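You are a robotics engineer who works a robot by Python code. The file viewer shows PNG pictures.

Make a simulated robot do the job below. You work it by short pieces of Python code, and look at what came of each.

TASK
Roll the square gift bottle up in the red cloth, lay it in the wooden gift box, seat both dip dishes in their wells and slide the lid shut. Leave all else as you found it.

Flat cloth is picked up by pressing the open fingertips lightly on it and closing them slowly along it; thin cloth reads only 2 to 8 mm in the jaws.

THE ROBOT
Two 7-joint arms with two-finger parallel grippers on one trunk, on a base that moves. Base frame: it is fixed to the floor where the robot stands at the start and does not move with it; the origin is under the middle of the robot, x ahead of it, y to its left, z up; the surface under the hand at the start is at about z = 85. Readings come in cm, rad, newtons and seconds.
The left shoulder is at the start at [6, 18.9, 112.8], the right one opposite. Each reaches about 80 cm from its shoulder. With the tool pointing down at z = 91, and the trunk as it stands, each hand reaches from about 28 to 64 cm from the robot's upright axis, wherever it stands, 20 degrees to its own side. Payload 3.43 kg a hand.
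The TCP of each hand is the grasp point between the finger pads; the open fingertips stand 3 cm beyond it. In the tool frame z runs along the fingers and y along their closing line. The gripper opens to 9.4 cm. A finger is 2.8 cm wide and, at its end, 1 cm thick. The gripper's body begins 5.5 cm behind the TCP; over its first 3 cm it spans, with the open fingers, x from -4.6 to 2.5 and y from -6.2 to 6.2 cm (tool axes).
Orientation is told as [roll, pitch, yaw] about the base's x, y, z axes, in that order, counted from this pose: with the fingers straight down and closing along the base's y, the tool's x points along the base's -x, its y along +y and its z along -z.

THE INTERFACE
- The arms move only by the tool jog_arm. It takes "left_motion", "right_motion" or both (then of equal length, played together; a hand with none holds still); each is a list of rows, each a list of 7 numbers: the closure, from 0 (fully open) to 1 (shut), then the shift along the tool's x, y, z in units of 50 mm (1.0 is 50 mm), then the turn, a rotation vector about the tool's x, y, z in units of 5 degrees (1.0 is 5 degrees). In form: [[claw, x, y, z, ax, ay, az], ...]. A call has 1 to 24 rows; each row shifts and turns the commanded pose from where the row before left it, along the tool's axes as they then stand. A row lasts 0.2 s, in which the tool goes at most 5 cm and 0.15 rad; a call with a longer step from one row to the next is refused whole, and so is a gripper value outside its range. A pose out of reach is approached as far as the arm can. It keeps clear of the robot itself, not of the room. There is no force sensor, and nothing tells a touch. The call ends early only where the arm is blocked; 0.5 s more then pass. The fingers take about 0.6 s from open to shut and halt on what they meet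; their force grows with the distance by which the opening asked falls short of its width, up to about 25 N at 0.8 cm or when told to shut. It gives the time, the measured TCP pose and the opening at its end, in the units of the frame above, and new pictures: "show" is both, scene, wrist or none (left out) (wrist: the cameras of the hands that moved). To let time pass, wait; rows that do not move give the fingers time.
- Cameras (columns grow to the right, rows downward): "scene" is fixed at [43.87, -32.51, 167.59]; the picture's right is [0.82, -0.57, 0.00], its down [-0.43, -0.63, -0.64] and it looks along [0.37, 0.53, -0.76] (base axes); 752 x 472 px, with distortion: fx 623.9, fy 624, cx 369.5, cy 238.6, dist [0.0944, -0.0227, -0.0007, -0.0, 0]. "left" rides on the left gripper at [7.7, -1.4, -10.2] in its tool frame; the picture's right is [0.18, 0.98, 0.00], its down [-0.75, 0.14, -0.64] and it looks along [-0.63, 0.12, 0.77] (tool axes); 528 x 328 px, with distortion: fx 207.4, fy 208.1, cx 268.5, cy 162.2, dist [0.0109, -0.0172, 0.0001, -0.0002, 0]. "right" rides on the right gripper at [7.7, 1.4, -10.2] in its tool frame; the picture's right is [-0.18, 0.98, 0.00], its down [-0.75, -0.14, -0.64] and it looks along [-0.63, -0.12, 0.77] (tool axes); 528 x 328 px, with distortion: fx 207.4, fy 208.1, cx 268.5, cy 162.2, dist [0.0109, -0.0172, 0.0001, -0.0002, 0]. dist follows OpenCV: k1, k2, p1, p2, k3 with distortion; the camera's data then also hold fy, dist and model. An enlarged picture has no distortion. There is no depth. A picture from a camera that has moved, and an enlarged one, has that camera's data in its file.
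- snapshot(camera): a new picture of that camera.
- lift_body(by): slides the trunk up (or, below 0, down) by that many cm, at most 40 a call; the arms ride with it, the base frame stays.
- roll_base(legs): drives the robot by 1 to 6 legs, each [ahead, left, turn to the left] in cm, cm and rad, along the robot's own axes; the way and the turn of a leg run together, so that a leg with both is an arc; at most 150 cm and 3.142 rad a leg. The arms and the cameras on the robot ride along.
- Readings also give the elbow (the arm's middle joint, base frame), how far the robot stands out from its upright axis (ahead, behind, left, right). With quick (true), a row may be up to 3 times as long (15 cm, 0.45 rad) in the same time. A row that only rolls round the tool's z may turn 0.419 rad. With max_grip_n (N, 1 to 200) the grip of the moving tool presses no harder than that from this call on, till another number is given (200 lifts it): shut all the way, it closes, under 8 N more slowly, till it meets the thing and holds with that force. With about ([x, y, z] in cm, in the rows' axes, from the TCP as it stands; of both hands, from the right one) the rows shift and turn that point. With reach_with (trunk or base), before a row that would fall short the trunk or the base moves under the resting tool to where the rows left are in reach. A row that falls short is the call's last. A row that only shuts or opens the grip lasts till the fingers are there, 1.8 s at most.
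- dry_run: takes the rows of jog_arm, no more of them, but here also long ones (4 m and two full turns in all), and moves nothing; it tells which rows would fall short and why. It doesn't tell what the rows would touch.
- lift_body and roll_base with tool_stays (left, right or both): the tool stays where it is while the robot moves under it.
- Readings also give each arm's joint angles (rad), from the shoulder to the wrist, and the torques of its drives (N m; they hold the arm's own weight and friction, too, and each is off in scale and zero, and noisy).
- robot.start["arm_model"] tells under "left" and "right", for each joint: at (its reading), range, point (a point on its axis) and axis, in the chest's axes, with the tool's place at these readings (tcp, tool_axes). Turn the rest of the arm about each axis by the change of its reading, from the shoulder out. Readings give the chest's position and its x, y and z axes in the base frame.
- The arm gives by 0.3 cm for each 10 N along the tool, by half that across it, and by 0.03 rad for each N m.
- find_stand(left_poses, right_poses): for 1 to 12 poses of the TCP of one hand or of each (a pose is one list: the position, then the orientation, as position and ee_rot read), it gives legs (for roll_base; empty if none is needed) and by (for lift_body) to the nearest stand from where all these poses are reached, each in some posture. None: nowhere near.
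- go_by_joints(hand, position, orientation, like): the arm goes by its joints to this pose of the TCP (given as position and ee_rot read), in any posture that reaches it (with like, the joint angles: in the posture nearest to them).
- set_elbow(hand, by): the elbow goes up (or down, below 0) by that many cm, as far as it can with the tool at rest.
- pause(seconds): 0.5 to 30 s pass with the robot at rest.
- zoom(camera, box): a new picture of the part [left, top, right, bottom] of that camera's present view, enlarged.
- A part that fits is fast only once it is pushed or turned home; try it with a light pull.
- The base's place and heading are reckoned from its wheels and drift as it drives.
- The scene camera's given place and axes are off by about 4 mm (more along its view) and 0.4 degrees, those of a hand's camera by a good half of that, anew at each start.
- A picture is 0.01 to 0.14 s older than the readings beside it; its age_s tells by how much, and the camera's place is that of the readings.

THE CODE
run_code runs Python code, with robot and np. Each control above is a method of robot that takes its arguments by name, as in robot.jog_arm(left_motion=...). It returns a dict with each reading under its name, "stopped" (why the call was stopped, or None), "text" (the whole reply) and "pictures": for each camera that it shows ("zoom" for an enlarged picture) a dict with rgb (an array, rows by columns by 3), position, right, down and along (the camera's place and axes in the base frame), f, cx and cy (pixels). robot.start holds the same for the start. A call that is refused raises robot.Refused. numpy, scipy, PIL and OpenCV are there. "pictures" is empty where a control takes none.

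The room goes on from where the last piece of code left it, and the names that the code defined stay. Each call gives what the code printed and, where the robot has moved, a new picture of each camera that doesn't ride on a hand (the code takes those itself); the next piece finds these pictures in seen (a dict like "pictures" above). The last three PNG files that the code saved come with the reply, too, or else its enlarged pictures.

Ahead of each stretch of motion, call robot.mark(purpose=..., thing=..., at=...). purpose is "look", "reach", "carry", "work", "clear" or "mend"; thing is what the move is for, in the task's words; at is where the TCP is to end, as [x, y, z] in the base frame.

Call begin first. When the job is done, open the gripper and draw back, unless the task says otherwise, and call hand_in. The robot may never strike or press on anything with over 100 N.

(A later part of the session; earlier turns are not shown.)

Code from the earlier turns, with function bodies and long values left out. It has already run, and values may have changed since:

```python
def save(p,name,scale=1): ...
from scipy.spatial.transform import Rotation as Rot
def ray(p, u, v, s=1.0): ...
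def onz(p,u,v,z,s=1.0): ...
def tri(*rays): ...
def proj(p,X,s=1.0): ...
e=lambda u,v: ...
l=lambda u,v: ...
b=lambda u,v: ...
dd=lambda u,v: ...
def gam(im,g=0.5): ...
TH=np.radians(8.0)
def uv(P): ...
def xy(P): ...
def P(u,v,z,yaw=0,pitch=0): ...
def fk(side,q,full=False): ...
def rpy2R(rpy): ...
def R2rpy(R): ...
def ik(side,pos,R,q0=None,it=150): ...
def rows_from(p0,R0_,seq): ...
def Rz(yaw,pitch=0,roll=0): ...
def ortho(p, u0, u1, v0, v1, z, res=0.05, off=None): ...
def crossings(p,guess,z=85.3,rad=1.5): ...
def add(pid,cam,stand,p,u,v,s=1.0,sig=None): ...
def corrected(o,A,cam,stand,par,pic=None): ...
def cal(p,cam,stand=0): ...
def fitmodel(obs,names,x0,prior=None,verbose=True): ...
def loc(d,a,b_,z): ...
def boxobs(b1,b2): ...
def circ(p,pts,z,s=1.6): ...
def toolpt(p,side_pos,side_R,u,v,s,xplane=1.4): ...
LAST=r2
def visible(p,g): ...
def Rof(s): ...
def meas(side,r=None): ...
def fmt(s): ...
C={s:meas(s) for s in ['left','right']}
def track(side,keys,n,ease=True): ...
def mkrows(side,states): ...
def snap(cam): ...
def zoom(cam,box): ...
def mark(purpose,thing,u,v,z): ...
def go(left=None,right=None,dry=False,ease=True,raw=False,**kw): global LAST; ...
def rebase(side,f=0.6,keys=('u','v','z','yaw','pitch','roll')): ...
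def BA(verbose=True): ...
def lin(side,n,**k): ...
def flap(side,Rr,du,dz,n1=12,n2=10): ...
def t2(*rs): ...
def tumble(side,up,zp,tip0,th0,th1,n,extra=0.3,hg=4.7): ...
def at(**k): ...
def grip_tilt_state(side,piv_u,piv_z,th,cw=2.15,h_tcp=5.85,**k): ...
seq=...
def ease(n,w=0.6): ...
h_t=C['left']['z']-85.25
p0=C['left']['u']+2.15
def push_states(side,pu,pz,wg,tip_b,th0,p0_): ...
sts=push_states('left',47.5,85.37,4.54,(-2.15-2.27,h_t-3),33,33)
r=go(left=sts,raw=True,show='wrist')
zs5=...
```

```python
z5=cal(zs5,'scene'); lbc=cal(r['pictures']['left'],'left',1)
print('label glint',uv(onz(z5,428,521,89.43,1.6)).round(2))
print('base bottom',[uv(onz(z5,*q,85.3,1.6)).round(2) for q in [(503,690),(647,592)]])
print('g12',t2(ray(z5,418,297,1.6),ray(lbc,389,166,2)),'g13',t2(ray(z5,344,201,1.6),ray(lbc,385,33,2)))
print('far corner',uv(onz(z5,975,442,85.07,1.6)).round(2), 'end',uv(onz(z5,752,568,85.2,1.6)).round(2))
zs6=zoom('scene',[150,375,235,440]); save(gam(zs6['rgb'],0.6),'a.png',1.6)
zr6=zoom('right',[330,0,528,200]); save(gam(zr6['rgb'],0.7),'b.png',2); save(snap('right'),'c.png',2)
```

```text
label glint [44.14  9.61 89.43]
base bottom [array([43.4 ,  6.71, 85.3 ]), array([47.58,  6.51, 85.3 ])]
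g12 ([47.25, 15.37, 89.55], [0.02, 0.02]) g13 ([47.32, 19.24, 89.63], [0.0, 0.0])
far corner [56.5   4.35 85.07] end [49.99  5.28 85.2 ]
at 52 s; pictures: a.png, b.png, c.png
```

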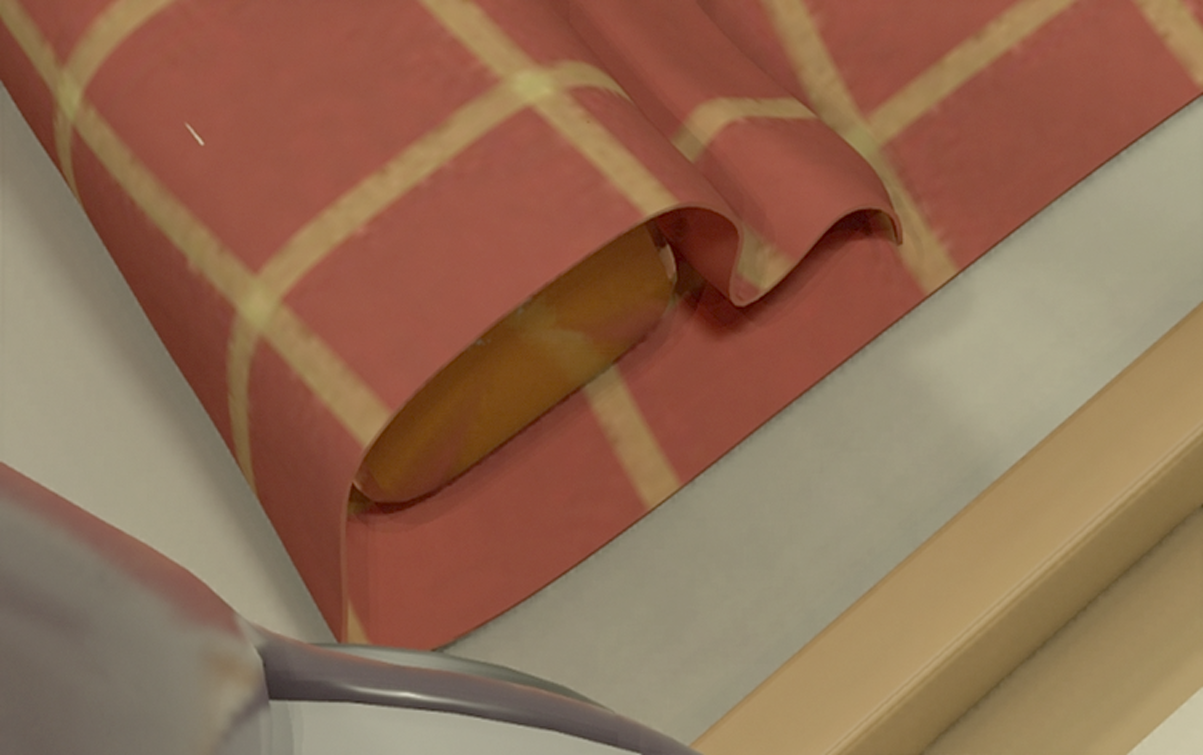

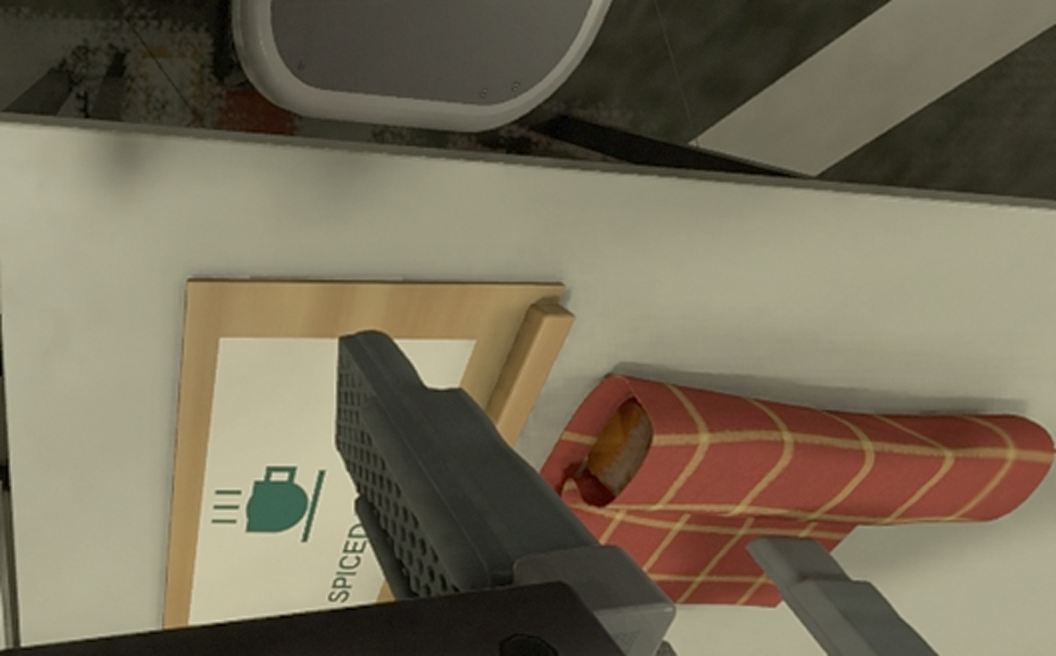

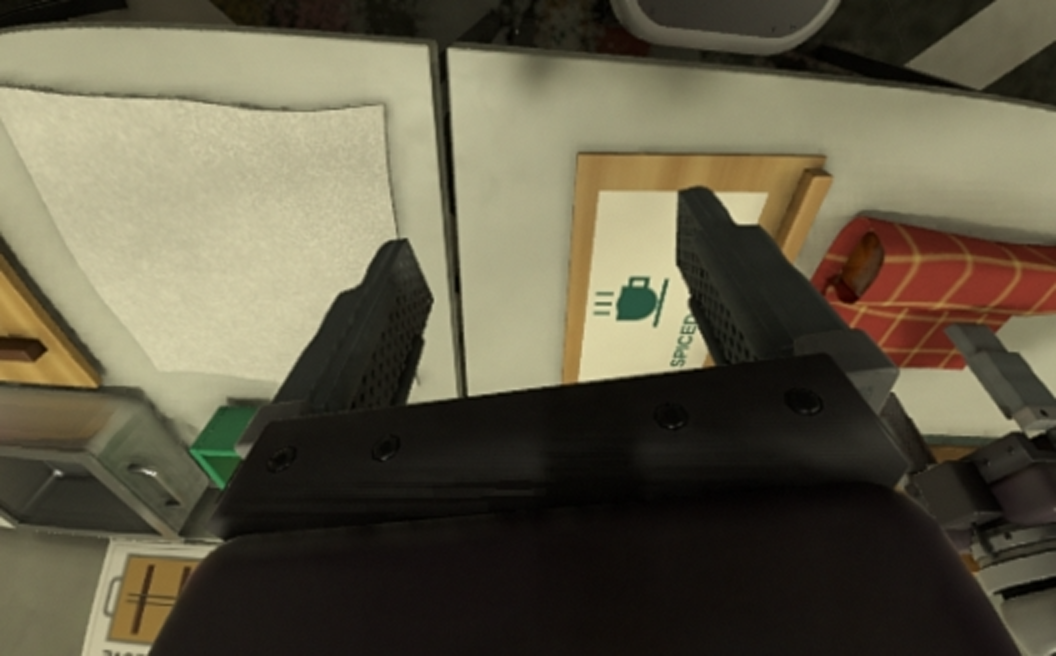

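```python
def lean_state(pu,pz,th,lam,hc=2.75,cw=2.15,v=13.4,**k):
    # tip centre hc above the pivot, on the bottle's mid-plane; tool leans lam about the closing line
    t=np.radians(th); la=np.radians(lam); h=hc+3*np.cos(la); d=dict(C['left'])
    d.update(u=pu-cw*np.cos(t)+h*np.sin(t),z=pz+cw*np.sin(t)+h*np.cos(t),v=v-3*np.sin(la),pitch=th,roll=lam); d.update(k); return d
print(LAST['left_joint angles'])
def simq(sts,q0,chest=(16.8,12.9,118.85),hd=0):
    q=np.array(q0);out=[]
    Rc=Rot.from_euler('z',TH+np.radians(hd)).as_matrix(); pc=xy(chest)
    for s in sts:
        q,ep,er=ik('left',Rc.T@(xy([s['u'],s['v'],s['z']])-pc),Rc.T@Rof(s),q); out.append((q.round(2).tolist(),round(ep,2),round(er,3)))
    return out
for lam in [-12,-18,-25,-32]:
    g=lean_state(47.65,85.25,0,lam)
    app=track('left',[(4,dict(u=49,v=14,z=94,pitch=2,roll=lam*0.6)),(7,dict(u=g['u'],v=g['v'],z=93.3,pitch=0,roll=lam)),(10,dict(z=g['z']))],10)
    sts=app+[lean_state(47.65,85.3,58*f,lam) for f in np.linspace(0,1,13)[1:]]
    d=robot.dry_run(left_motion=mkrows('left',sts)); print(lam,d['text'][:260])
    o=simq(sts,LAST['left_joint angles'])
    for i in [6,9,11,13,15,18,21]: print('   ',i,o[i])
```

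```text
[-0.489, 0.606, 0.469, 1.674, 0.152, 0.538, -1.218]
-12 left hand would fall short: row 19, 20, 21, 22 (row 19: joint 6 at its end (1 is at the shoulder); short by 0.5 cm and 0.087 rad; another posture of the arm reaches the last pose; with reach_with the robot looks for a place from which the rows are in reach)
    6 ([-0.53, 0.05, 1.05, 1.79, 0.93, 0.23, -1.95], np.float64(0.0), np.float64(0.0))
    9 ([-0.53, 0.06, 1.19, 1.67, 1.0, 0.21, -2.02], np.float64(0.01), np.float64(0.0))
    11 ([-0.46, 0.32, 0.86, 1.74, 0.78, 0.38, -1.85], np.float64(0.0), np.float64(0.0))
    13 ([-0.4, 0.49, 0.7, 1.67, 0.61, 0.59, -1.7], np.float64(0.0), np.float64(0.0))
    15 ([-0.36, 0.65, 0.61, 1.55, 0.52, 0.82, -1.61], np.float64(0.0), np.float64(0.0))
    18 ([-0.32, 1.24, -0.29, 1.92, 0.52, 0.96, -1.61], np.float64(2.09), np.float64(0.057))
    21 ([-0.3, 1.32, -0.29, 1.97, 0.56, 0.96, -1.65], np.float64(7.51), np.float64(0.193))
-18 left hand would fall short: row 19, 20, 21, 22 (row 19: joint 6 at its end (1 is at the shoulder); short by 0.5 cm and 0.087 rad; another posture of the arm reaches the last pose; with reach_with the robot looks for a place from which the rows are in reach)
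    6 ([-0.45, -0.07, 1.22, 1.72, 1.16, 0.31, -2.24], np.float64(0.0), np.float64(0.0))
    9 ([-0.45, -0.05, 1.34, 1.6, 1.23, 0.3, -2.31], np.float64(0.01), np.float64(0.0))
    11 ([-0.39, 0.24, 1.01, 1.67, 0.98, 0.43, -2.09], np.float64(0.0), np.float64(0.0))
    13 ([-0.34, 0.44, 0.81, 1.63, 0.76, 0.61, -1.88], np.float64(0.0), np.float64(0.0))
    15 ([-0.31, 0.6, 0.7, 1.53, 0.63, 0.82, -1.74], np.float64(0.0), np.float64(0.0))
    18 ([-0.27, 1.08, 0.02, 1.79, 0.61, 0.96, -1.7], np.float64(1.71), np.float64(0.044))
    21 ([-0.25, 1.17, 0.02, 1.83, 0.64, 0.96, -1.71], np.float64(6.89), np.float64(0.185))
-25 left hand would fall short: row 19, 20, 21, 22 (row 19: joint 6 at its end (1 is at the shoulder); short by 0.5 cm and 0.087 rad; another posture of the arm reaches the last pose; with reach_with the robot looks for a place from which the rows are in reach)
    6 ([-0.35, -0.13, 1.34, 1.68, 1.34, 0.42, -2.5], np.float64(0.0), np.float64(0.0))
    9 ([-0.35, -0.1, 1.45, 1.56, 1.41, 0.41, -2.58], np.float64(0.01), np.float64(0.0))
    11 ([-0.3, 0.18, 1.14, 1.61, 1.14, 0.52, -2.32], np.float64(0.0), np.float64(0.0))
    13 ([-0.27, 0.38, 0.94, 1.58, 0.91, 0.66, -2.08], np.float64(0.0), np.float64(0.0))
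    15 ([-0.24, 0.55, 0.81, 1.49, 0.76, 0.84, -1.89], np.float64(0.0), np.float64(0.0))
    18 ([-0.21, 1.32, -0.44, 2.05, 0.72, 0.96, -1.82], np.float64(1.53), np.float64(0.039))
    21 ([-0.2, 1.41, -0.44, 2.09, 0.73, 0.96, -1.8], np.float64(6.64), np.float64(0.175))
-32 left hand would fall short: row 19, 20, 21, 22 (row 19: joint 6 at its end (1 is at the shoulder); short by 0.5 cm and 0.087 rad; another posture of the arm reaches the last pose; with reach_with the robot looks for a place from which the rows are in reach)
    6 ([-0.25, -0.14, 1.4, 1.65, 1.44, 0.54, -2.7], np.float64(0.0), np.float64(0.0))
    9 ([-0.25, -0.08, 1.49, 1.54, 1.51, 0.54, -2.77], np.float64(0.01), np.float64(0.0))
    11 ([-0.22, 0.16, 1.24, 1.55, 1.25, 0.62, -2.5], np.float64(0.0), np.float64(0.0))
    13 ([-0.19, 0.35, 1.05, 1.52, 1.03, 0.73, -2.24], np.float64(0.0), np.float64(0.0))
    15 ([-0.17, 0.52, 0.92, 1.44, 0.87, 0.89, -2.03], np.float64(0.0), np.float64(0.0))
    18 ([-0.16, 1.19, -0.14, 1.95, 0.83, 0.96, -1.96], np.float64(1.43), np.float64(0.047))
    21 ([-0.15, 1.27, -0.14, 1.98, 0.83, 0.96, -1.89], np.float64(6.17), np.float64(0.182))
at 52 s; pictures: scene
```

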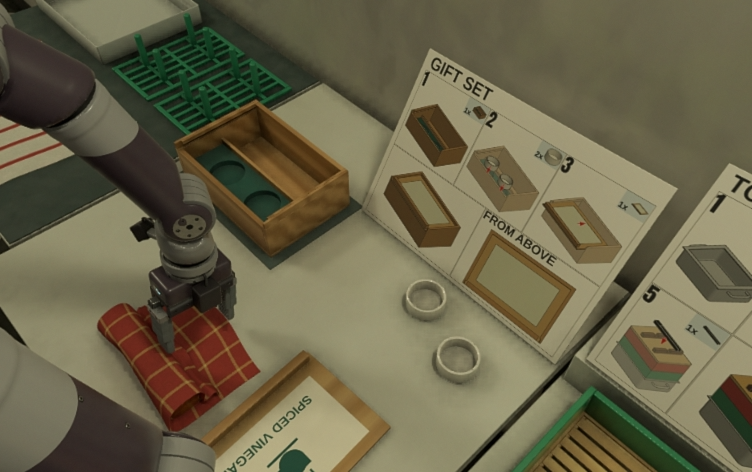

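```python
for lam,(pm,rm) in [(-20,(-12,-7)),(-20,(-16,-9)),(-25,(-14,-8)),(-15,(-14,-8))]:
    g=lean_state(47.65,85.25,0,lam)
    app=track('left',[(5,dict(u=47,v=14,z=94.6,pitch=pm,roll=rm,gap=8.0)),(9,dict(u=g['u'],v=g['v'],z=93.6,pitch=-4,roll=lam)),(12,dict(z=g['z'],pitch=0))],12)
    sts=app+[lean_state(47.65,85.3,58*f,lam) for f in np.linspace(0,1,13)[1:]]
    d=robot.dry_run(left_motion=mkrows('left',sts)); print(lam,pm,d['text'][:260])
    o=simq(sts,LAST['left_joint angles'])
    for i in [1,2,3,4,6,8,11,14,17,20,23]: print('   ',i,o[i])
```

```text
-20 -12 every row is in reach
    1 ([-0.54, 0.47, 0.53, 1.82, 0.12, 0.32, -1.14], np.float64(0.0), np.float64(0.0))
    2 ([-0.59, 0.38, 0.58, 1.95, 0.01, 0.13, -0.99], np.float64(0.0), np.float64(0.0))
    3 ([-0.64, 0.04, 1.02, 1.8, -0.31, 0.1, -0.64], np.float64(0.0), np.float64(0.0))
    4 ([-0.65, -0.11, 1.18, 1.77, -0.4, 0.07, -0.53], np.float64(0.01), np.float64(0.0))
    6 ([-0.55, 0.27, 0.67, 2.16, -0.57, -0.26, -0.47], np.float64(0.0), np.float64(0.0))
    8 ([-0.45, 0.41, 0.53, 2.23, -0.87, -0.38, -0.27], np.float64(0.0), np.float64(0.0))
    11 ([-0.43, 0.55, 0.5, 2.18, -0.96, -0.39, -0.2], np.float64(0.01), np.float64(0.0))
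    14 ([-0.34, 0.88, -0.02, 2.25, -1.9, -0.44, 0.72], np.float64(0.01), np.float64(0.0))
    17 ([-0.29, 1.04, -0.14, 2.06, -2.38, -0.73, 1.24], np.float64(0.0), np.float64(0.0))
    20 ([-0.25, 1.22, -0.19, 1.8, -2.54, -1.06, 1.46], np.float64(0.0), np.float64(0.0))
    23 ([-0.23, 1.43, -0.23, 1.51, -2.6, -1.4, 1.61], np.float64(0.0), np.float64(0.0))
-20 -16 every row is in reach
    1 ([-0.55, 0.46, 0.55, 1.84, 0.12, 0.28, -1.14], np.float64(0.0), np.float64(0.0))
    2 ([-0.6, 0.36, 0.6, 1.98, -0.14, 0.06, -0.84], np.float64(0.0), np.float64(0.0))
    3 ([-0.65, -0.16, 1.28, 1.67, -0.45, 0.1, -0.5], np.float64(0.0), np.float64(0.0))
    4 ([-0.66, -0.31, 1.42, 1.68, -0.71, 0.06, -0.23], np.float64(0.01), np.float64(0.001))
    6 ([-0.55, -0.03, 1.07, 1.94, -0.78, -0.19, -0.26], np.float64(0.0), np.float64(0.0))
    8 ([-0.45, 0.24, 0.79, 2.07, -1.04, -0.33, -0.08], np.float64(0.0), np.float64(0.0))
    11 ([-0.43, 0.39, 0.75, 2.02, -1.12, -0.35, -0.03], np.float64(0.01), np.float64(0.0))
    14 ([-0.34, 0.8, 0.12, 2.17, -1.92, -0.44, 0.75], np.float64(0.01), np.float64(0.0))
    17 ([-0.29, 0.99, -0.04, 2.01, -2.39, -0.73, 1.24], np.float64(0.0), np.float64(0.0))
    20 ([-0.25, 1.18, -0.1, 1.76, -2.54, -1.06, 1.46], np.float64(0.0), np.float64(0.0))
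    23 ([-0.23, 1.4, -0.15, 1.48, -2.6, -1.4, 1.61], np.float64(0.0), np.float64(0.0))
-25 -14 every row is in reach
    1 ([-0.55, 0.47, 0.54, 1.83, 0.11, 0.3, -1.13], np.float64(0.0), np.float64(0.0))
    2 ([-0.6, 0.37, 0.58, 1.97, -0.06, 0.1, -0.91], np.float64(0.0), np.float64(0.001))
    3 ([-0.64, -0.1, 1.21, 1.69, -0.32, 0.13, -0.62], np.float64(0.0), np.float64(0.0))
    4 ([-0.66, -0.25, 1.35, 1.69, -0.41, 0.09, -0.53], np.float64(0.01), np.float64(0.0))
    6 ([-0.51, 0.19, 0.8, 2.11, -0.65, -0.31, -0.44], np.float64(0.0), np.float64(0.0))
    8 ([-0.37, 0.36, 0.65, 2.18, -0.97, -0.47, -0.25], np.float64(0.0), np.float64(0.0))
    11 ([-0.35, 0.49, 0.63, 2.11, -1.04, -0.48, -0.19], np.float64(0.01), np.float64(0.0))
    14 ([-0.28, 0.8, 0.17, 2.17, -1.79, -0.5, 0.56], np.float64(0.0), np.float64(0.0))
    17 ([-0.24, 0.99, -0.0, 2.01, -2.28, -0.74, 1.1], np.float64(0.0), np.float64(0.0))
    20 ([-0.21, 1.17, -0.07, 1.78, -2.47, -1.05, 1.37], np.float64(0.0), np.float64(0.0))
    23 ([-0.19, 1.38, -0.13, 1.51, -2.53, -1.37, 1.56], np.float64(0.0), np.float64(0.0))
-15 -14 every row is in reach
    1 ([-0.54, 0.46, 0.54, 1.83, 0.13, 0.3, -1.15], np.float64(0.0), np.float64(0.0))
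    2 ([-0.59, 0.37, 0.58, 1.98, 0.02, 0.09, -1.01], np.float64(0.0), np.float64(0.001))
    3 ([-0.64, 0.3, 0.62, 2.09, 0.31, -0.11, -1.26], np.float64(0.0), np.float64(0.0))
    4 ([-0.66, 0.19, 0.77, 2.07, 0.21, -0.17, -1.14], np.float64(0.01), np.float64(0.0))
    6 ([-0.59, 0.2, 0.77, 2.09, -0.45, -0.2, -0.54], np.float64(0.0), np.float64(0.0))
    8 ([-0.52, 0.41, 0.51, 2.22, -0.81, -0.27, -0.25], np.float64(0.0), np.float64(0.0))
    11 ([-0.49, 0.56, 0.44, 2.18, -0.93, -0.29, -0.15], np.float64(0.01), np.float64(0.0))
    14 ([-0.4, 0.93, -0.15, 2.29, -2.08, -0.39, 0.96], np.float64(0.0), np.float64(0.0))
    17 ([-0.33, 1.07, -0.22, 2.07, -2.5, -0.73, 1.38], np.float64(0.0), np.float64(0.0))
    20 ([-0.29, 1.25, -0.25, 1.8, -2.62, -1.08, 1.54], np.float64(0.0), np.float64(0.0))
    23 ([-0.26, 1.47, -0.28, 1.49, -2.65, -1.44, 1.66], np.float64(0.0), np.float64(0.0))
at 52 s; pictures: scene
```

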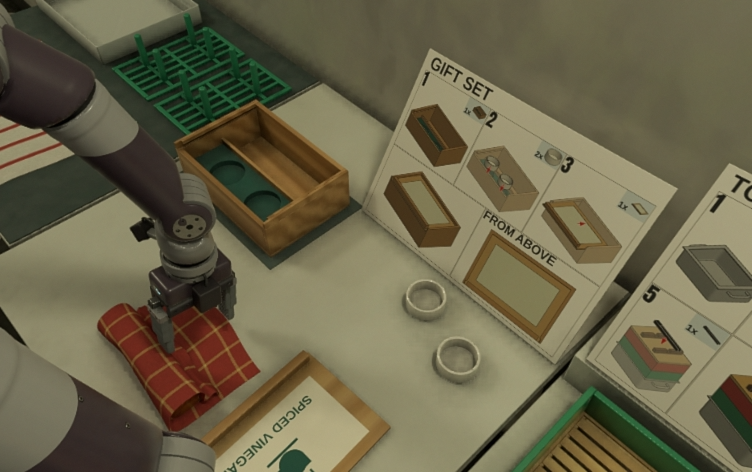

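```python
def gpts(s):
    R=Rof(s);p=xy([s['u'],s['v'],s['z']]);g=max(s['gap'],0)/2
    out={}
    out['tip+']=np.array([uv(p+R@np.array([x,y,3])) for x in(-1.4,1.4) for y in (g,g+1)])
    out['tip-']=np.array([uv(p+R@np.array([x,-y,3])) for x in(-1.4,1.4) for y in (g,g+1)])
    out['body']=np.array([uv(p+R@np.array([x,y,z])) for x in(-4.6,2.5) for y in (-6.2,6.2) for z in (-5.5,-8.5,-11)])
    out['cam']=np.array([uv(p+R@np.array([7.7+x,y,-10.2+z])) for x in(-2,2) for y in (-3.2,3.2) for z in (-2,1.5)])
    return out
LAM=-20
g=lean_state(47.65,85.25,0,LAM)
app=track('left',[(5,dict(u=47,v=14,z=95.0,pitch=-12,roll=-7,gap=7.6)),(9,dict(u=g['u'],v=g['v'],z=93.8,pitch=-3,roll=LAM)),(13,dict(z=g['z'],pitch=0,gap=7.0)),(17,dict(gap=3.7)),(18,{})],18)
for s in app[:13]:
    q=gpts(s); print(np.round([q['tip-'][:,0].mean(),q['tip-'][:,2].min(),q['tip+'][:,0].mean(),q['tip+'][:,2].min()],1),end=' ')
q=gpts(lean_state(47.65,85.4,55,LAM,gap=4.55)); print({k:v[v[:,2].argmin()].round(1) for k,v in q.items()})
mark('mend','square gift bottle in the red cloth',g['u'],g['v'],g['z'])
r=go(left=app,raw=True,show='wrist')
if r:
    print(r['left_joint angles'])
    save(r['pictures']['left'],'b.png',2); zs5=zoom('scene',[90,290,280,440]); save(gam(zs5['rgb'],0.7),'c.png',1.6)
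```

```text
[47.6 90.5 57.  89.4] [46.6 90.6 55.8 90.4] [45.4 90.8 54.3 91.5] [44.2 90.9 52.8 92.4] [43.4 90.9 51.8 92.7] [42.8 90.8 51.2 92.5] [42.1 90.7 50.6 91.9] [41.6 90.5 50.2 91.3] [41.4 90.3 49.9 90.7] [41.3 89.6 49.9 89.9] [41.3 88.7 49.8 88.9] [41.4 87.9 49.6 87.9] [41.5 87.5 49.5 87.5] {'tip+': array([50.2, 14.7, 85.8]), 'tip-': array([47. , 14.7, 90.3]), 'body': array([58.1, 18.7, 87.8]), 'cam': array([56.8, 26.5, 90.5])}
t 56.8 stopped None
left cmd  u=45.50 v=14.43 z=90.82 yaw=-90.00 pitch=0.00 roll=-20.00 gap=3.70
left meas u=45.48 v=14.41 z=90.93 yaw=-90.11 pitch=0.20 roll=-19.88 gap=4.58 tq [-0.14, -9.01, -5.58, -0.44, -0.11, -0.18, 0.06]
[-0.415, 0.515, 0.546, 2.152, -0.997, -0.379, -0.168]
at 57 s; pictures: scene, b.png, c.png
```

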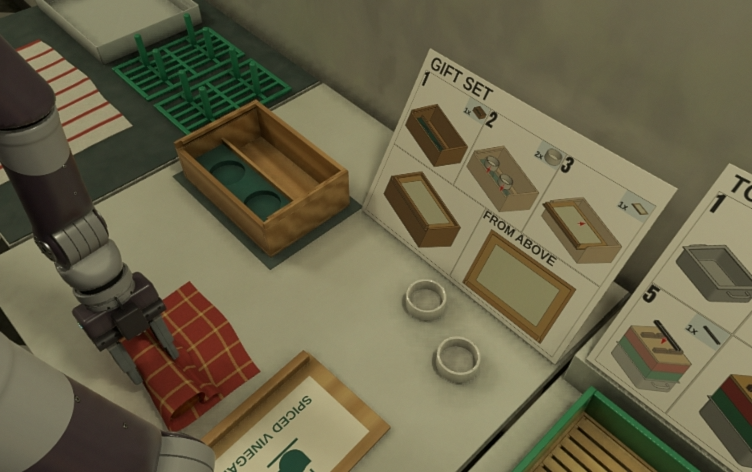

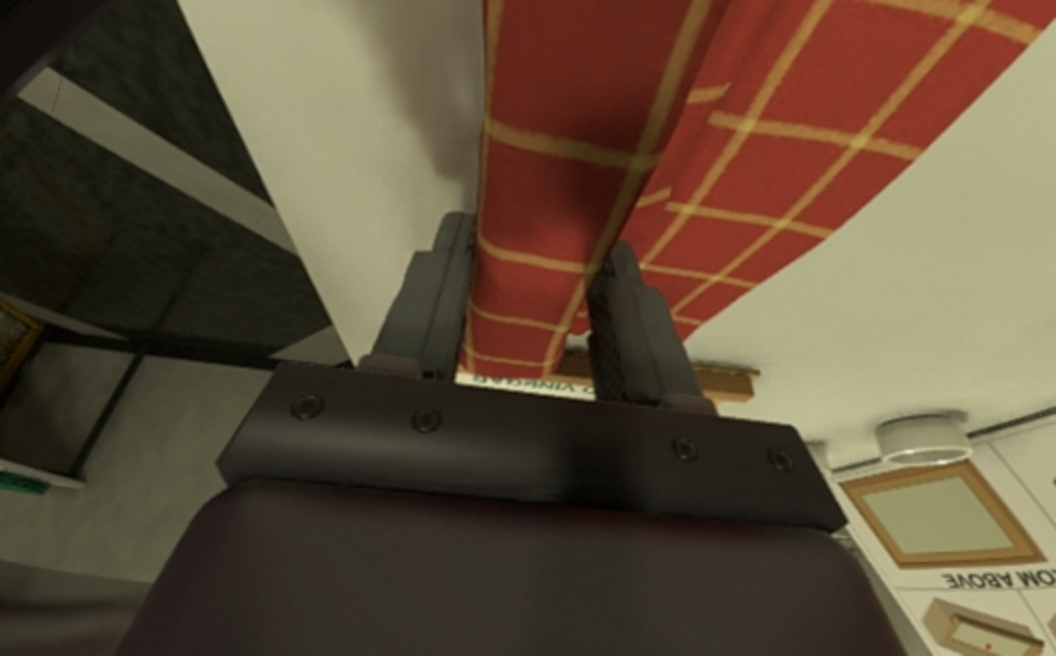

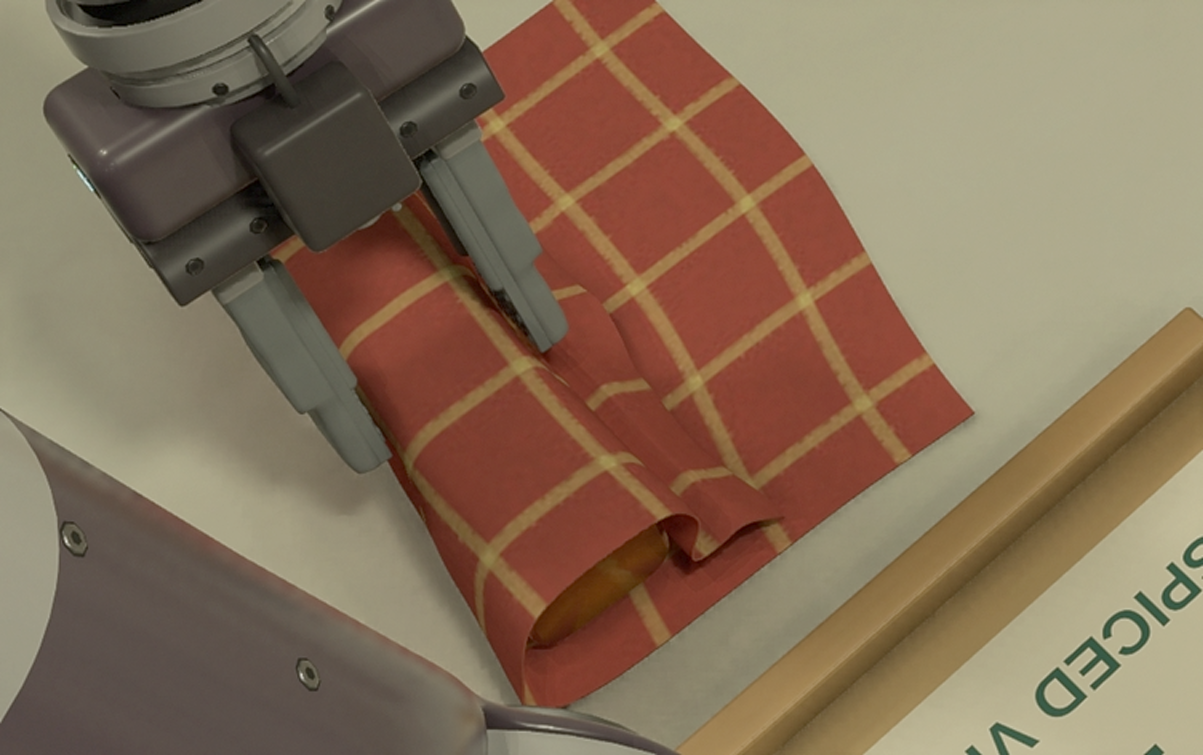

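```python
sts=[lean_state(47.65-0.8*f,85.25+0.12*min(1,3*f),55*f,LAM) for f in ease(12,0.5)]
mark('work','square gift bottle in the red cloth',sts[-1]['u'],sts[-1]['v'],sts[-1]['z'])
r=go(left=sts,raw=True,show='wrist')
if r:
    print(r['left_joint angles'])
    save(r['pictures']['left'],'b.png',2); zs5=zoom('scene',[100,290,280,440]); save(gam(zs5['rgb'],0.7),'c.png',1.6); save(gam(zoom('right',[390,80,528,200])['rgb'],0.7),'a.png',2)
```

```text
t 59.7 stopped None
left cmd  u=50.18 v=14.43 z=90.33 yaw=-90.00 pitch=55.00 roll=-20.00 gap=3.70
left meas u=50.30 v=14.48 z=90.38 yaw=-89.79 pitch=54.99 roll=-19.96 gap=4.55 tq [0.32, -15.77, -7.81, -2.31, 0.38, -1.83, 0.04]
[-0.227, 1.335, -0.157, 1.6, -2.588, -1.304, 1.564]
at 60 s; pictures: scene, b.png, c.png, a.png
```

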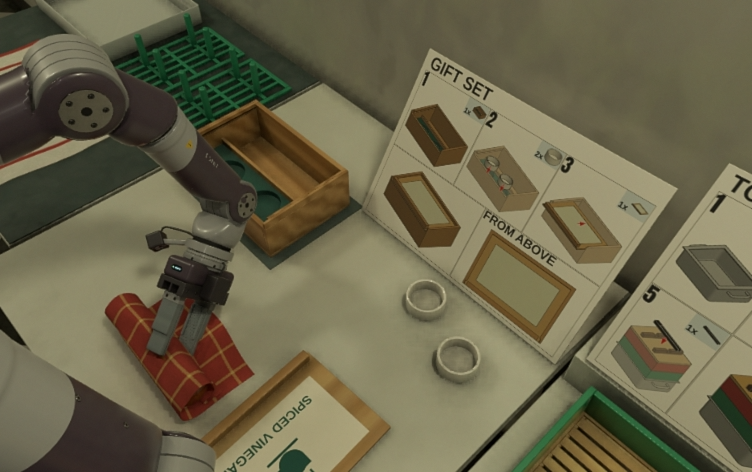

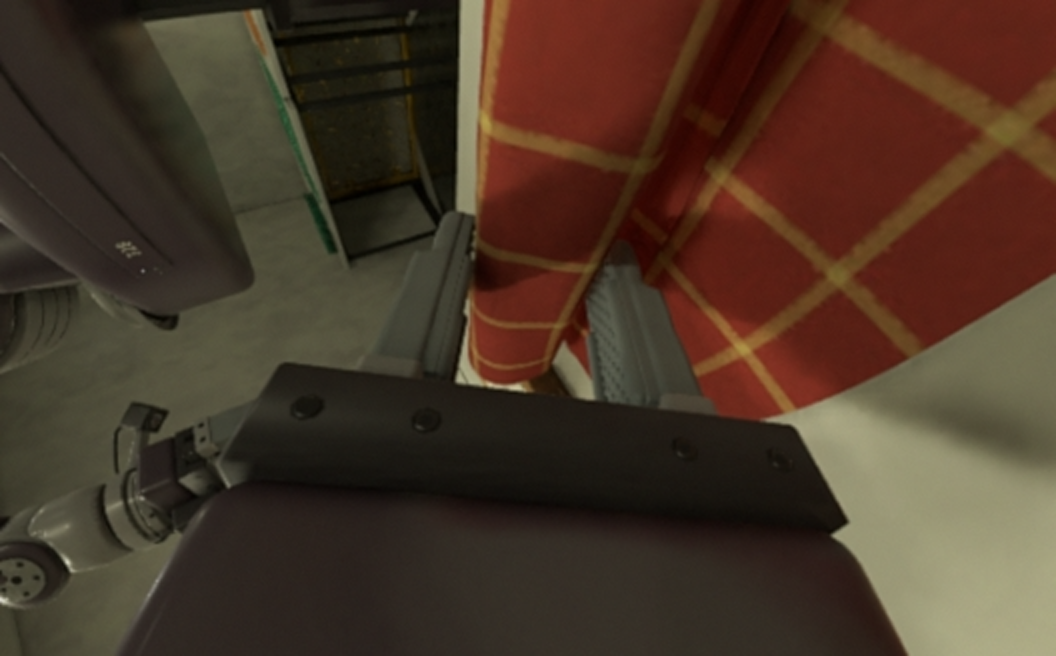

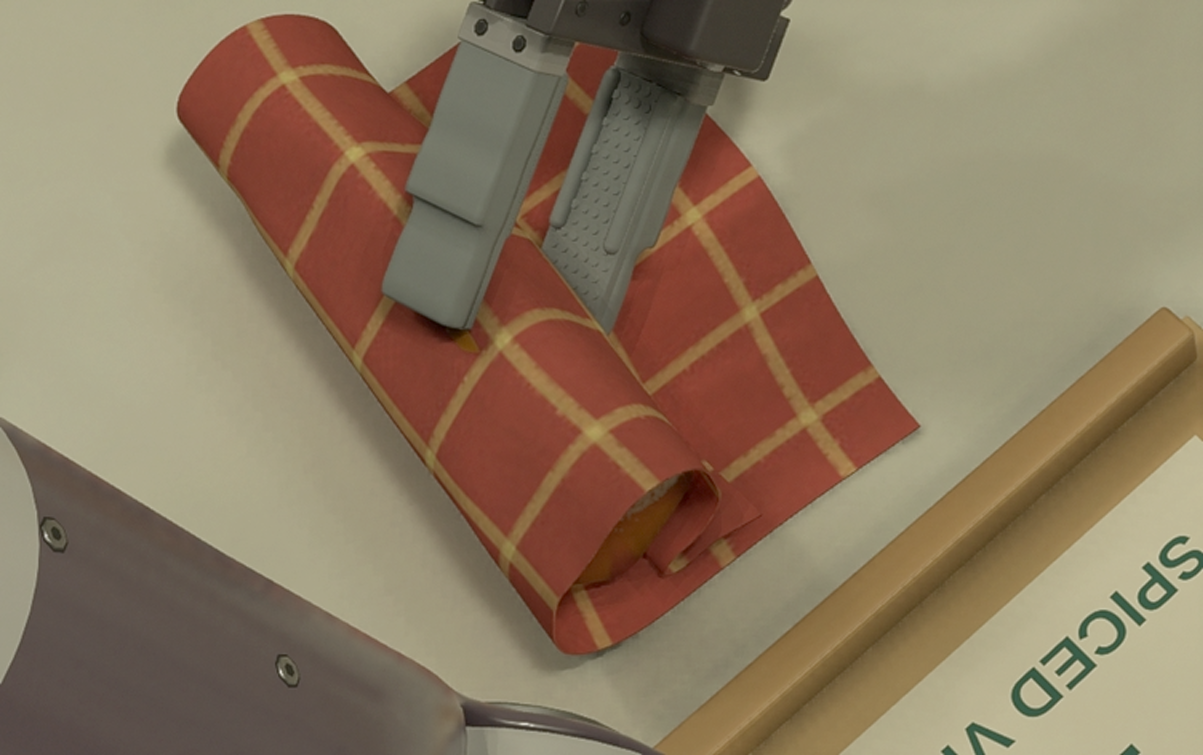

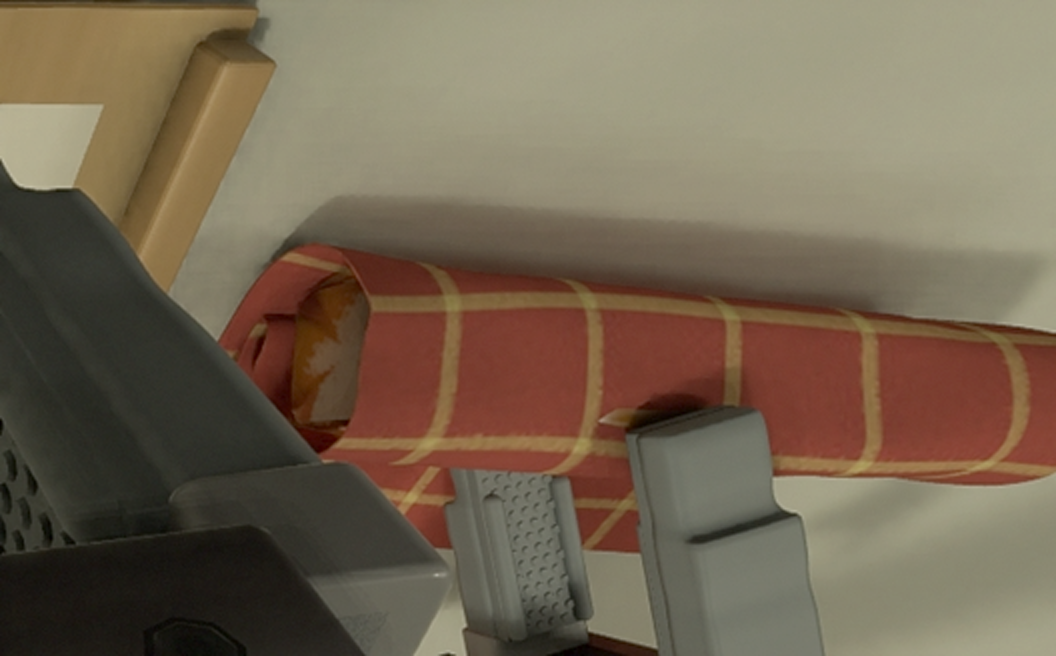

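```python
def release_states(pu,wg=4.55):
    s0=dict(C['left']); p0_=np.radians(s0['pitch']); la=np.radians(s0['roll']); ht=3*np.cos(la)
    # front fingertip (inner edge, mid width)
    fu=s0['u']-ht*np.sin(p0_)+wg/2*np.cos(p0_); fz=s0['z']-ht*np.cos(p0_)-wg/2*np.sin(p0_)
    plan=[(0.5,0,0,0),(1.1,0.15,0.03,0),(1.6,0.8,0.12,-2),(2.1,1.7,0.3,-6),(2.5,2.7,0.8,-12),(2.9,3.5,1.7,-19),(2.9,4.2,2.8,-27),(2.9,4.7,3.8,-35),(2.9,5.0,4.5,-42)]
    out=[]
    for dg,du,dz,dp in plan:
        p=p0_+np.radians(dp); g=wg+dg; d=dict(s0)
        d.update(u=fu+du+ht*np.sin(p)-g/2*np.cos(p),z=fz+dz+ht*np.cos(p)+g/2*np.sin(p),pitch=np.degrees(p),gap=g); out.append(d)
    return out
sts=release_states(46.85)
for s in sts:
    q=gpts(s); print(np.round([q['tip-'][:,0].mean(),q['tip-'][:,2].min(),q['tip+'][:,0].mean(),q['tip+'][:,2].min()],1),end=' ')
mark('work','square gift bottle in the red cloth',sts[-1]['u'],sts[-1]['v'],sts[-1]['z'])
r=go(left=sts,raw=True,show='wrist')
if r:
    print(r['left_joint angles'])
    save(r['pictures']['left'],'b.png',2); zs5=zoom('scene',[100,290,280,440]); save(gam(zs5['rgb'],0.7),'c.png',1.6); zr5=zoom('right',[390,80,528,200]); save(gam(zr5['rgb'],0.7),'a.png',2)
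```

```text
[46.  90.7 49.5 85.8] [45.8 91.2 49.6 85.8] [46.  91.6 50.3 85.9] [46.2 91.8 51.2 86.1] [46.4 92.1 52.2 86.6] [46.2 92.5 53.1 87.6] [46.4 92.7 53.8 88.8] [46.4 92.7 54.3 89.9] [46.4 92.6 54.7 90.7] t 61.9 stopped None
left cmd  u=51.18 v=14.43 z=94.93 yaw=-90.00 pitch=13.00 roll=-20.00 gap=7.45
left meas u=51.34 v=14.53 z=94.74 yaw=-89.93 pitch=12.83 roll=-19.84 gap=7.42 tq [0.08, -11.85, -6.73, -2.5, 0.01, -0.49, 0.06]
[-0.297, 0.803, -0.052, 2.162, -2.238, -0.517, 1.054]
at 62 s; pictures: scene, b.png, c.png, a.png
```

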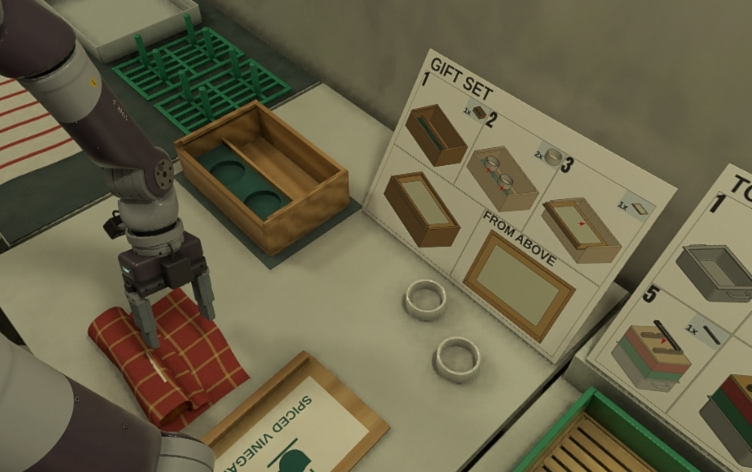

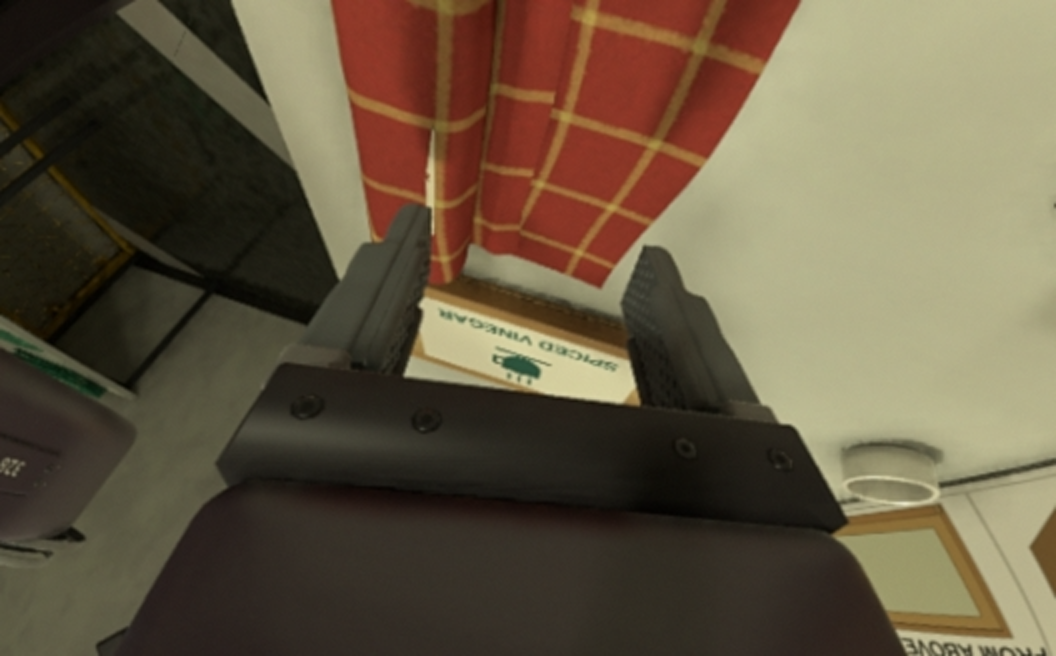

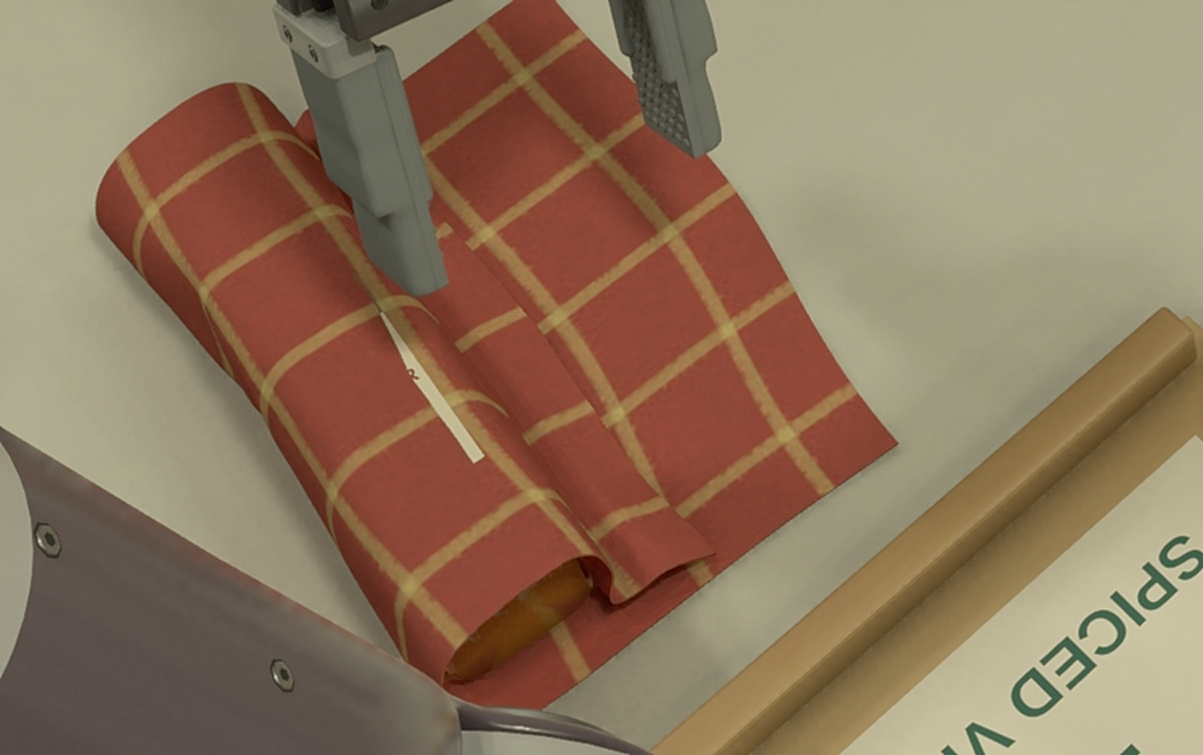

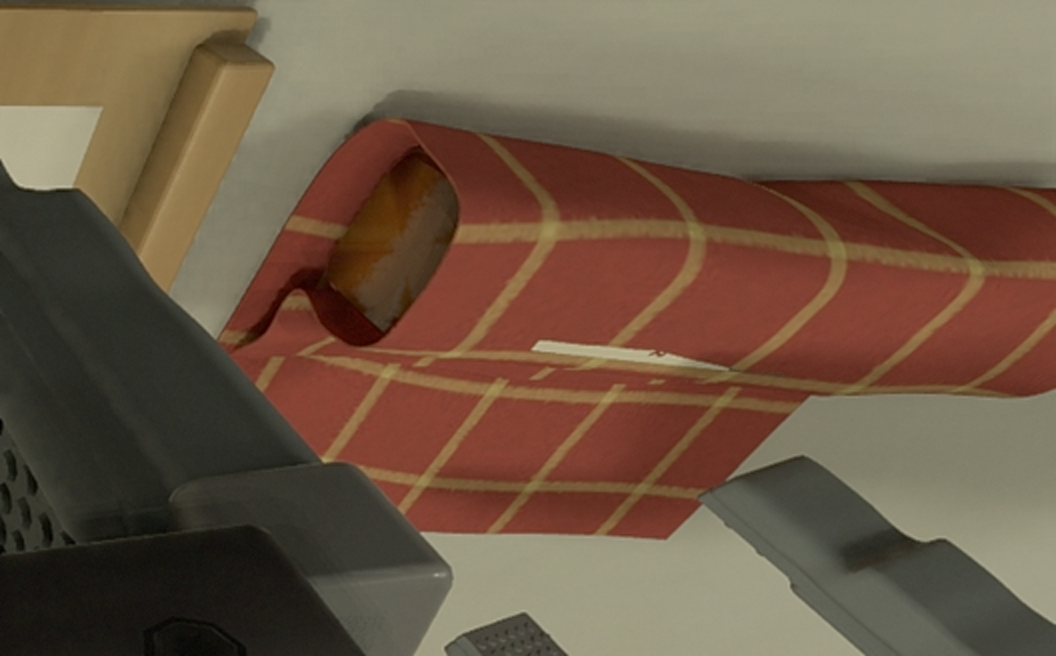

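```python
z5=cal(zs5,'scene'); lbc=cal(r['pictures']['left'],'left',1)
print('label front',uv(onz(z5,484,457,89.43,1.6)).round(2),uv(onz(z5,385,311,89.43,1.6)).round(2))
print('base bottom',[uv(onz(z5,*q,85.3,1.6)).round(2) for q in [(452,682),(590,595)]])
print('far corner',uv(onz(z5,897,444,85.07,1.6)).round(2), 'end',uv(onz(z5,717,556,85.3,1.6)).round(2))
A_,RHO,ZG=2.15,0.7,85.13
def Hc(th): t=np.radians(th); return (A_-RHO)*(np.cos(t)+np.sin(t))+RHO
def Uc(th): t=np.radians(th); return (A_-RHO)*(1-np.cos(t)+np.sin(t))+RHO*t
def roll_state(uc0,th,ytip=0.6,lam=LAM,v=13.4,dz=0,du=0,**k):
    t=np.radians(th); la=np.radians(lam); h=ytip+3*np.cos(la); d=dict(C['left'])
    d.update(u=uc0+Uc(th)+du+h*np.sin(t),z=ZG+Hc(th)+dz+h*np.cos(t),v=v-3*np.sin(la),pitch=th,roll=lam); d.update(k); return d
def over_states(s0,g0):
    la=np.radians(s0['roll']); ht=3*np.cos(la)+1.4*abs(np.sin(la)); p0_=np.radians(s0['pitch'])
    ru=s0['u']-ht*np.sin(p0_)-g0/2*np.cos(p0_); rz=s0['z']-ht*np.cos(p0_)+g0/2*np.sin(p0_)
    plan=[(0.3,0,0,0),(0.8,0,0,0),(1.4,-0.05,-1,0),(2.1,-0.1,-4,0.4),(2.8,-0.15,-8,0.9),(3.4,-0.15,-13,1.5),(3.9,0.05,-19,2.1),(4.0,0.7,-25,2.6),(3.6,1.4,-31,2.6)]
    out=[]
    for du,dz,dp,dg in plan:
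        p=p0_+np.radians(dp); g=g0+dg; d=dict(s0)
        d.update(u=ru+du+ht*np.sin(p)+g/2*np.cos(p),z=rz+dz+ht*np.cos(p)-g/2*np.sin(p),pitch=np.degrees(p),gap=g); out.append(d)
    return out
def sd(Pts,th,uc0):
    t=np.radians(th); q=Pts-np.array([uc0+Uc(th),ZG+Hc(th)]); x=q[:,0]*np.cos(t)-q[:,1]*np.sin(t); y=q[:,0]*np.sin(t)+q[:,1]*np.cos(t)
    e_=np.c_[np.abs(x),np.abs(y)]-(A_-RHO); return (np.linalg.norm(np.maximum(e_,0),axis=1)+np.minimum(e_.max(1),0)-RHO-0.12).min()
def fing(s,sign):
    la=np.radians(s['roll']); ht=3*np.cos(la)+1.4*abs(np.sin(la)); p=np.radians(s['pitch']); L_=np.linspace(ht,-1,40)
    return np.c_[s['u']-L_*np.sin(p)+sign*s['gap']/2*np.cos(p),s['z']-L_*np.cos(p)-sign*s['gap']/2*np.sin(p)]
s0=roll_state(44.5,51,gap=5.15)
for s in [s0]+over_states(s0,5.15):
    ths=np.arange(20,90.1,1); okr=[t for t in ths if sd(fing(s,-1),t,44.5)>-0.01]; okf=[t for t in ths if sd(fing(s,1),t,44.5)>-0.01]
    both=[t for t in okr if t in okf]; q=gpts(s)
    print('pitch',round(s['pitch']),'free',(min(both),max(both)) if both else None,'front tip z',q['tip+'][:,2].min().round(2),'rear tip',fing(s,-1)[0].round(2))
```

```text
label front [45.49  9.56 89.43] [45.8  15.35 89.43]
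base bottom [array([41.69,  6.84, 85.3 ]), array([45.81,  6.46, 85.3 ])]
far corner [54.79  4.59 85.07] end [49.04  5.06 85.3 ]
pitch 51 free (np.float64(46.0), np.float64(56.0)) front tip z 85.17 rear tip [45.26 89.95]
pitch 51 free (np.float64(49.0), np.float64(59.0)) front tip z 85.17 rear tip [45.56 89.95]
pitch 51 free (np.float64(20.0), np.float64(65.0)) front tip z 85.17 rear tip [46.06 89.95]
pitch 50 free (np.float64(20.0), np.float64(72.0)) front tip z 85.19 rear tip [46.66 89.9 ]
pitch 47 free (np.float64(20.0), np.float64(90.0)) front tip z 85.06 rear tip [47.36 89.85]
pitch 43 free (np.float64(20.0), np.float64(90.0)) front tip z 84.99 rear tip [48.06 89.8 ]
pitch 38 free (np.float64(20.0), np.float64(90.0)) front tip z 85.09 rear tip [48.66 89.8 ]
pitch 32 free (np.float64(20.0), np.float64(90.0)) front tip z 85.62 rear tip [49.16 90.  ]
pitch 26 free (np.float64(20.0), np.float64(90.0)) front tip z 86.81 rear tip [49.26 90.65]
pitch 20 free (np.float64(20.0), np.float64(90.0)) front tip z 88.35 rear tip [48.86 91.35]
at 62 s; pictures: none, as the robot has not moved
```

```python
def over_states(s0,g0):
    la=np.radians(s0['roll']); ht=3*np.cos(la)+1.4*abs(np.sin(la)); p0_=np.radians(s0['pitch'])
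    ru=s0['u']-ht*np.sin(p0_)-g0/2*np.cos(p0_); rz=s0['z']-ht*np.cos(p0_)+g0/2*np.sin(p0_)
    plan=[(0.3,0,0,0),(0.8,-0.02,-0.5,0),(1.4,-0.05,-2,0),(2.05,-0.1,-5.5,0.35),(2.7,-0.12,-10,0.8),(3.3,-0.12,-16,1.4),(3.8,0.0,-23,2.0),(4.0,0.5,-30,2.4),(3.7,1.2,-36,2.4)]
    out=[]
    for du,dz,dp,dg in plan:
        p=p0_+np.radians(dp); g=g0+dg; d=dict(s0)
        d.update(u=ru+du+ht*np.sin(p)+g/2*np.cos(p),z=rz+dz+ht*np.cos(p)-g/2*np.sin(p),pitch=np.degrees(p),gap=g); out.append(d)
    return out
s0=roll_state(44.1,48,gap=5.15,dz=-0.08)
lo=42
for s in [s0]+over_states(s0,5.15):
    while lo<90 and sd(fing(s,-1),lo,44.1)<-0.01: lo+=0.5
    hi=lo
    while hi<90 and sd(fing(s,1),hi,44.1)>-0.01: hi+=0.5
    q=gpts(s); print('pitch',round(s['pitch']),'theta',lo,hi,'front gap',sd(fing(s,1),lo,44.1).round(2),'front tip z',q['tip+'][:,2].min().round(2),'rear tip',fing(s,-1)[0].round(2))
g=roll_state(44.1,0); print(fmt(g))
app=track('left',[(5,dict(u=45,z=93.8,pitch=2,gap=7.4)),(7,dict(u=44.1,z=92.9,pitch=0)),(10,dict(z=g['z'],gap=7.0)),(14,dict(gap=3.7)),(15,{})],15)
for s in app[:10]:
    q=gpts(s); print(np.round([q['tip-'][:,0].mean(),q['tip-'][:,2].min(),q['tip+'][:,0].mean(),q['tip+'][:,2].min()],1),end=' ')
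sts=app+[roll_state(44.1,48*f) for f in ease(9)]
print(robot.dry_run(left_motion=mkrows('left',sts))['text'])
```

```text
pitch 48 theta 43.5 54.5 front gap 0.52 front tip z 85.22 rear tip [44.61 89.79]
pitch 48 theta 47.5 58.0 front gap 0.58 front tip z 85.22 rear tip [44.91 89.79]
pitch 48 theta 55.5 64.0 front gap 0.47 front tip z 85.24 rear tip [45.41 89.77]
pitch 46 theta 66.0 71.5 front gap 0.28 front tip z 85.32 rear tip [46.01 89.74]
pitch 42 theta 76.5 90.0 front gap 0.69 front tip z 85.3 rear tip [46.66 89.69]
pitch 38 theta 82.5 90.0 front gap 1.75 front tip z 85.39 rear tip [47.31 89.67]
pitch 32 theta 85.0 90.0 front gap 3.17 front tip z 85.67 rear tip [47.91 89.67]
pitch 25 theta 85.0 90.0 front gap 4.63 front tip z 86.35 rear tip [48.41 89.79]
pitch 18 theta 85.0 90.0 front gap 5.63 front tip z 87.65 rear tip [48.61 90.29]
pitch 12 theta 85.0 90.0 front gap 5.67 front tip z 89.21 rear tip [48.31 90.99]
u=44.10 v=14.43 z=90.70 yaw=-90.00 pitch=0.00 roll=-20.00 gap=7.45
[45.9 92.4 54.2 90.7] [44.7 92.1 53.  90.6] [43.1 91.6 51.5 90.6] [41.7 91.1 50.  90.5] [40.7 90.6 49.1 90.3] [40.2 90.2 48.6 90.1] [39.9 89.6 48.3 89.6] [39.9 88.8 48.3 88.8] [40.  87.8 48.2 87.8] [40.1 87.4 48.1 87.4] every row is in reach
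at 62 s; pictures: scene
```

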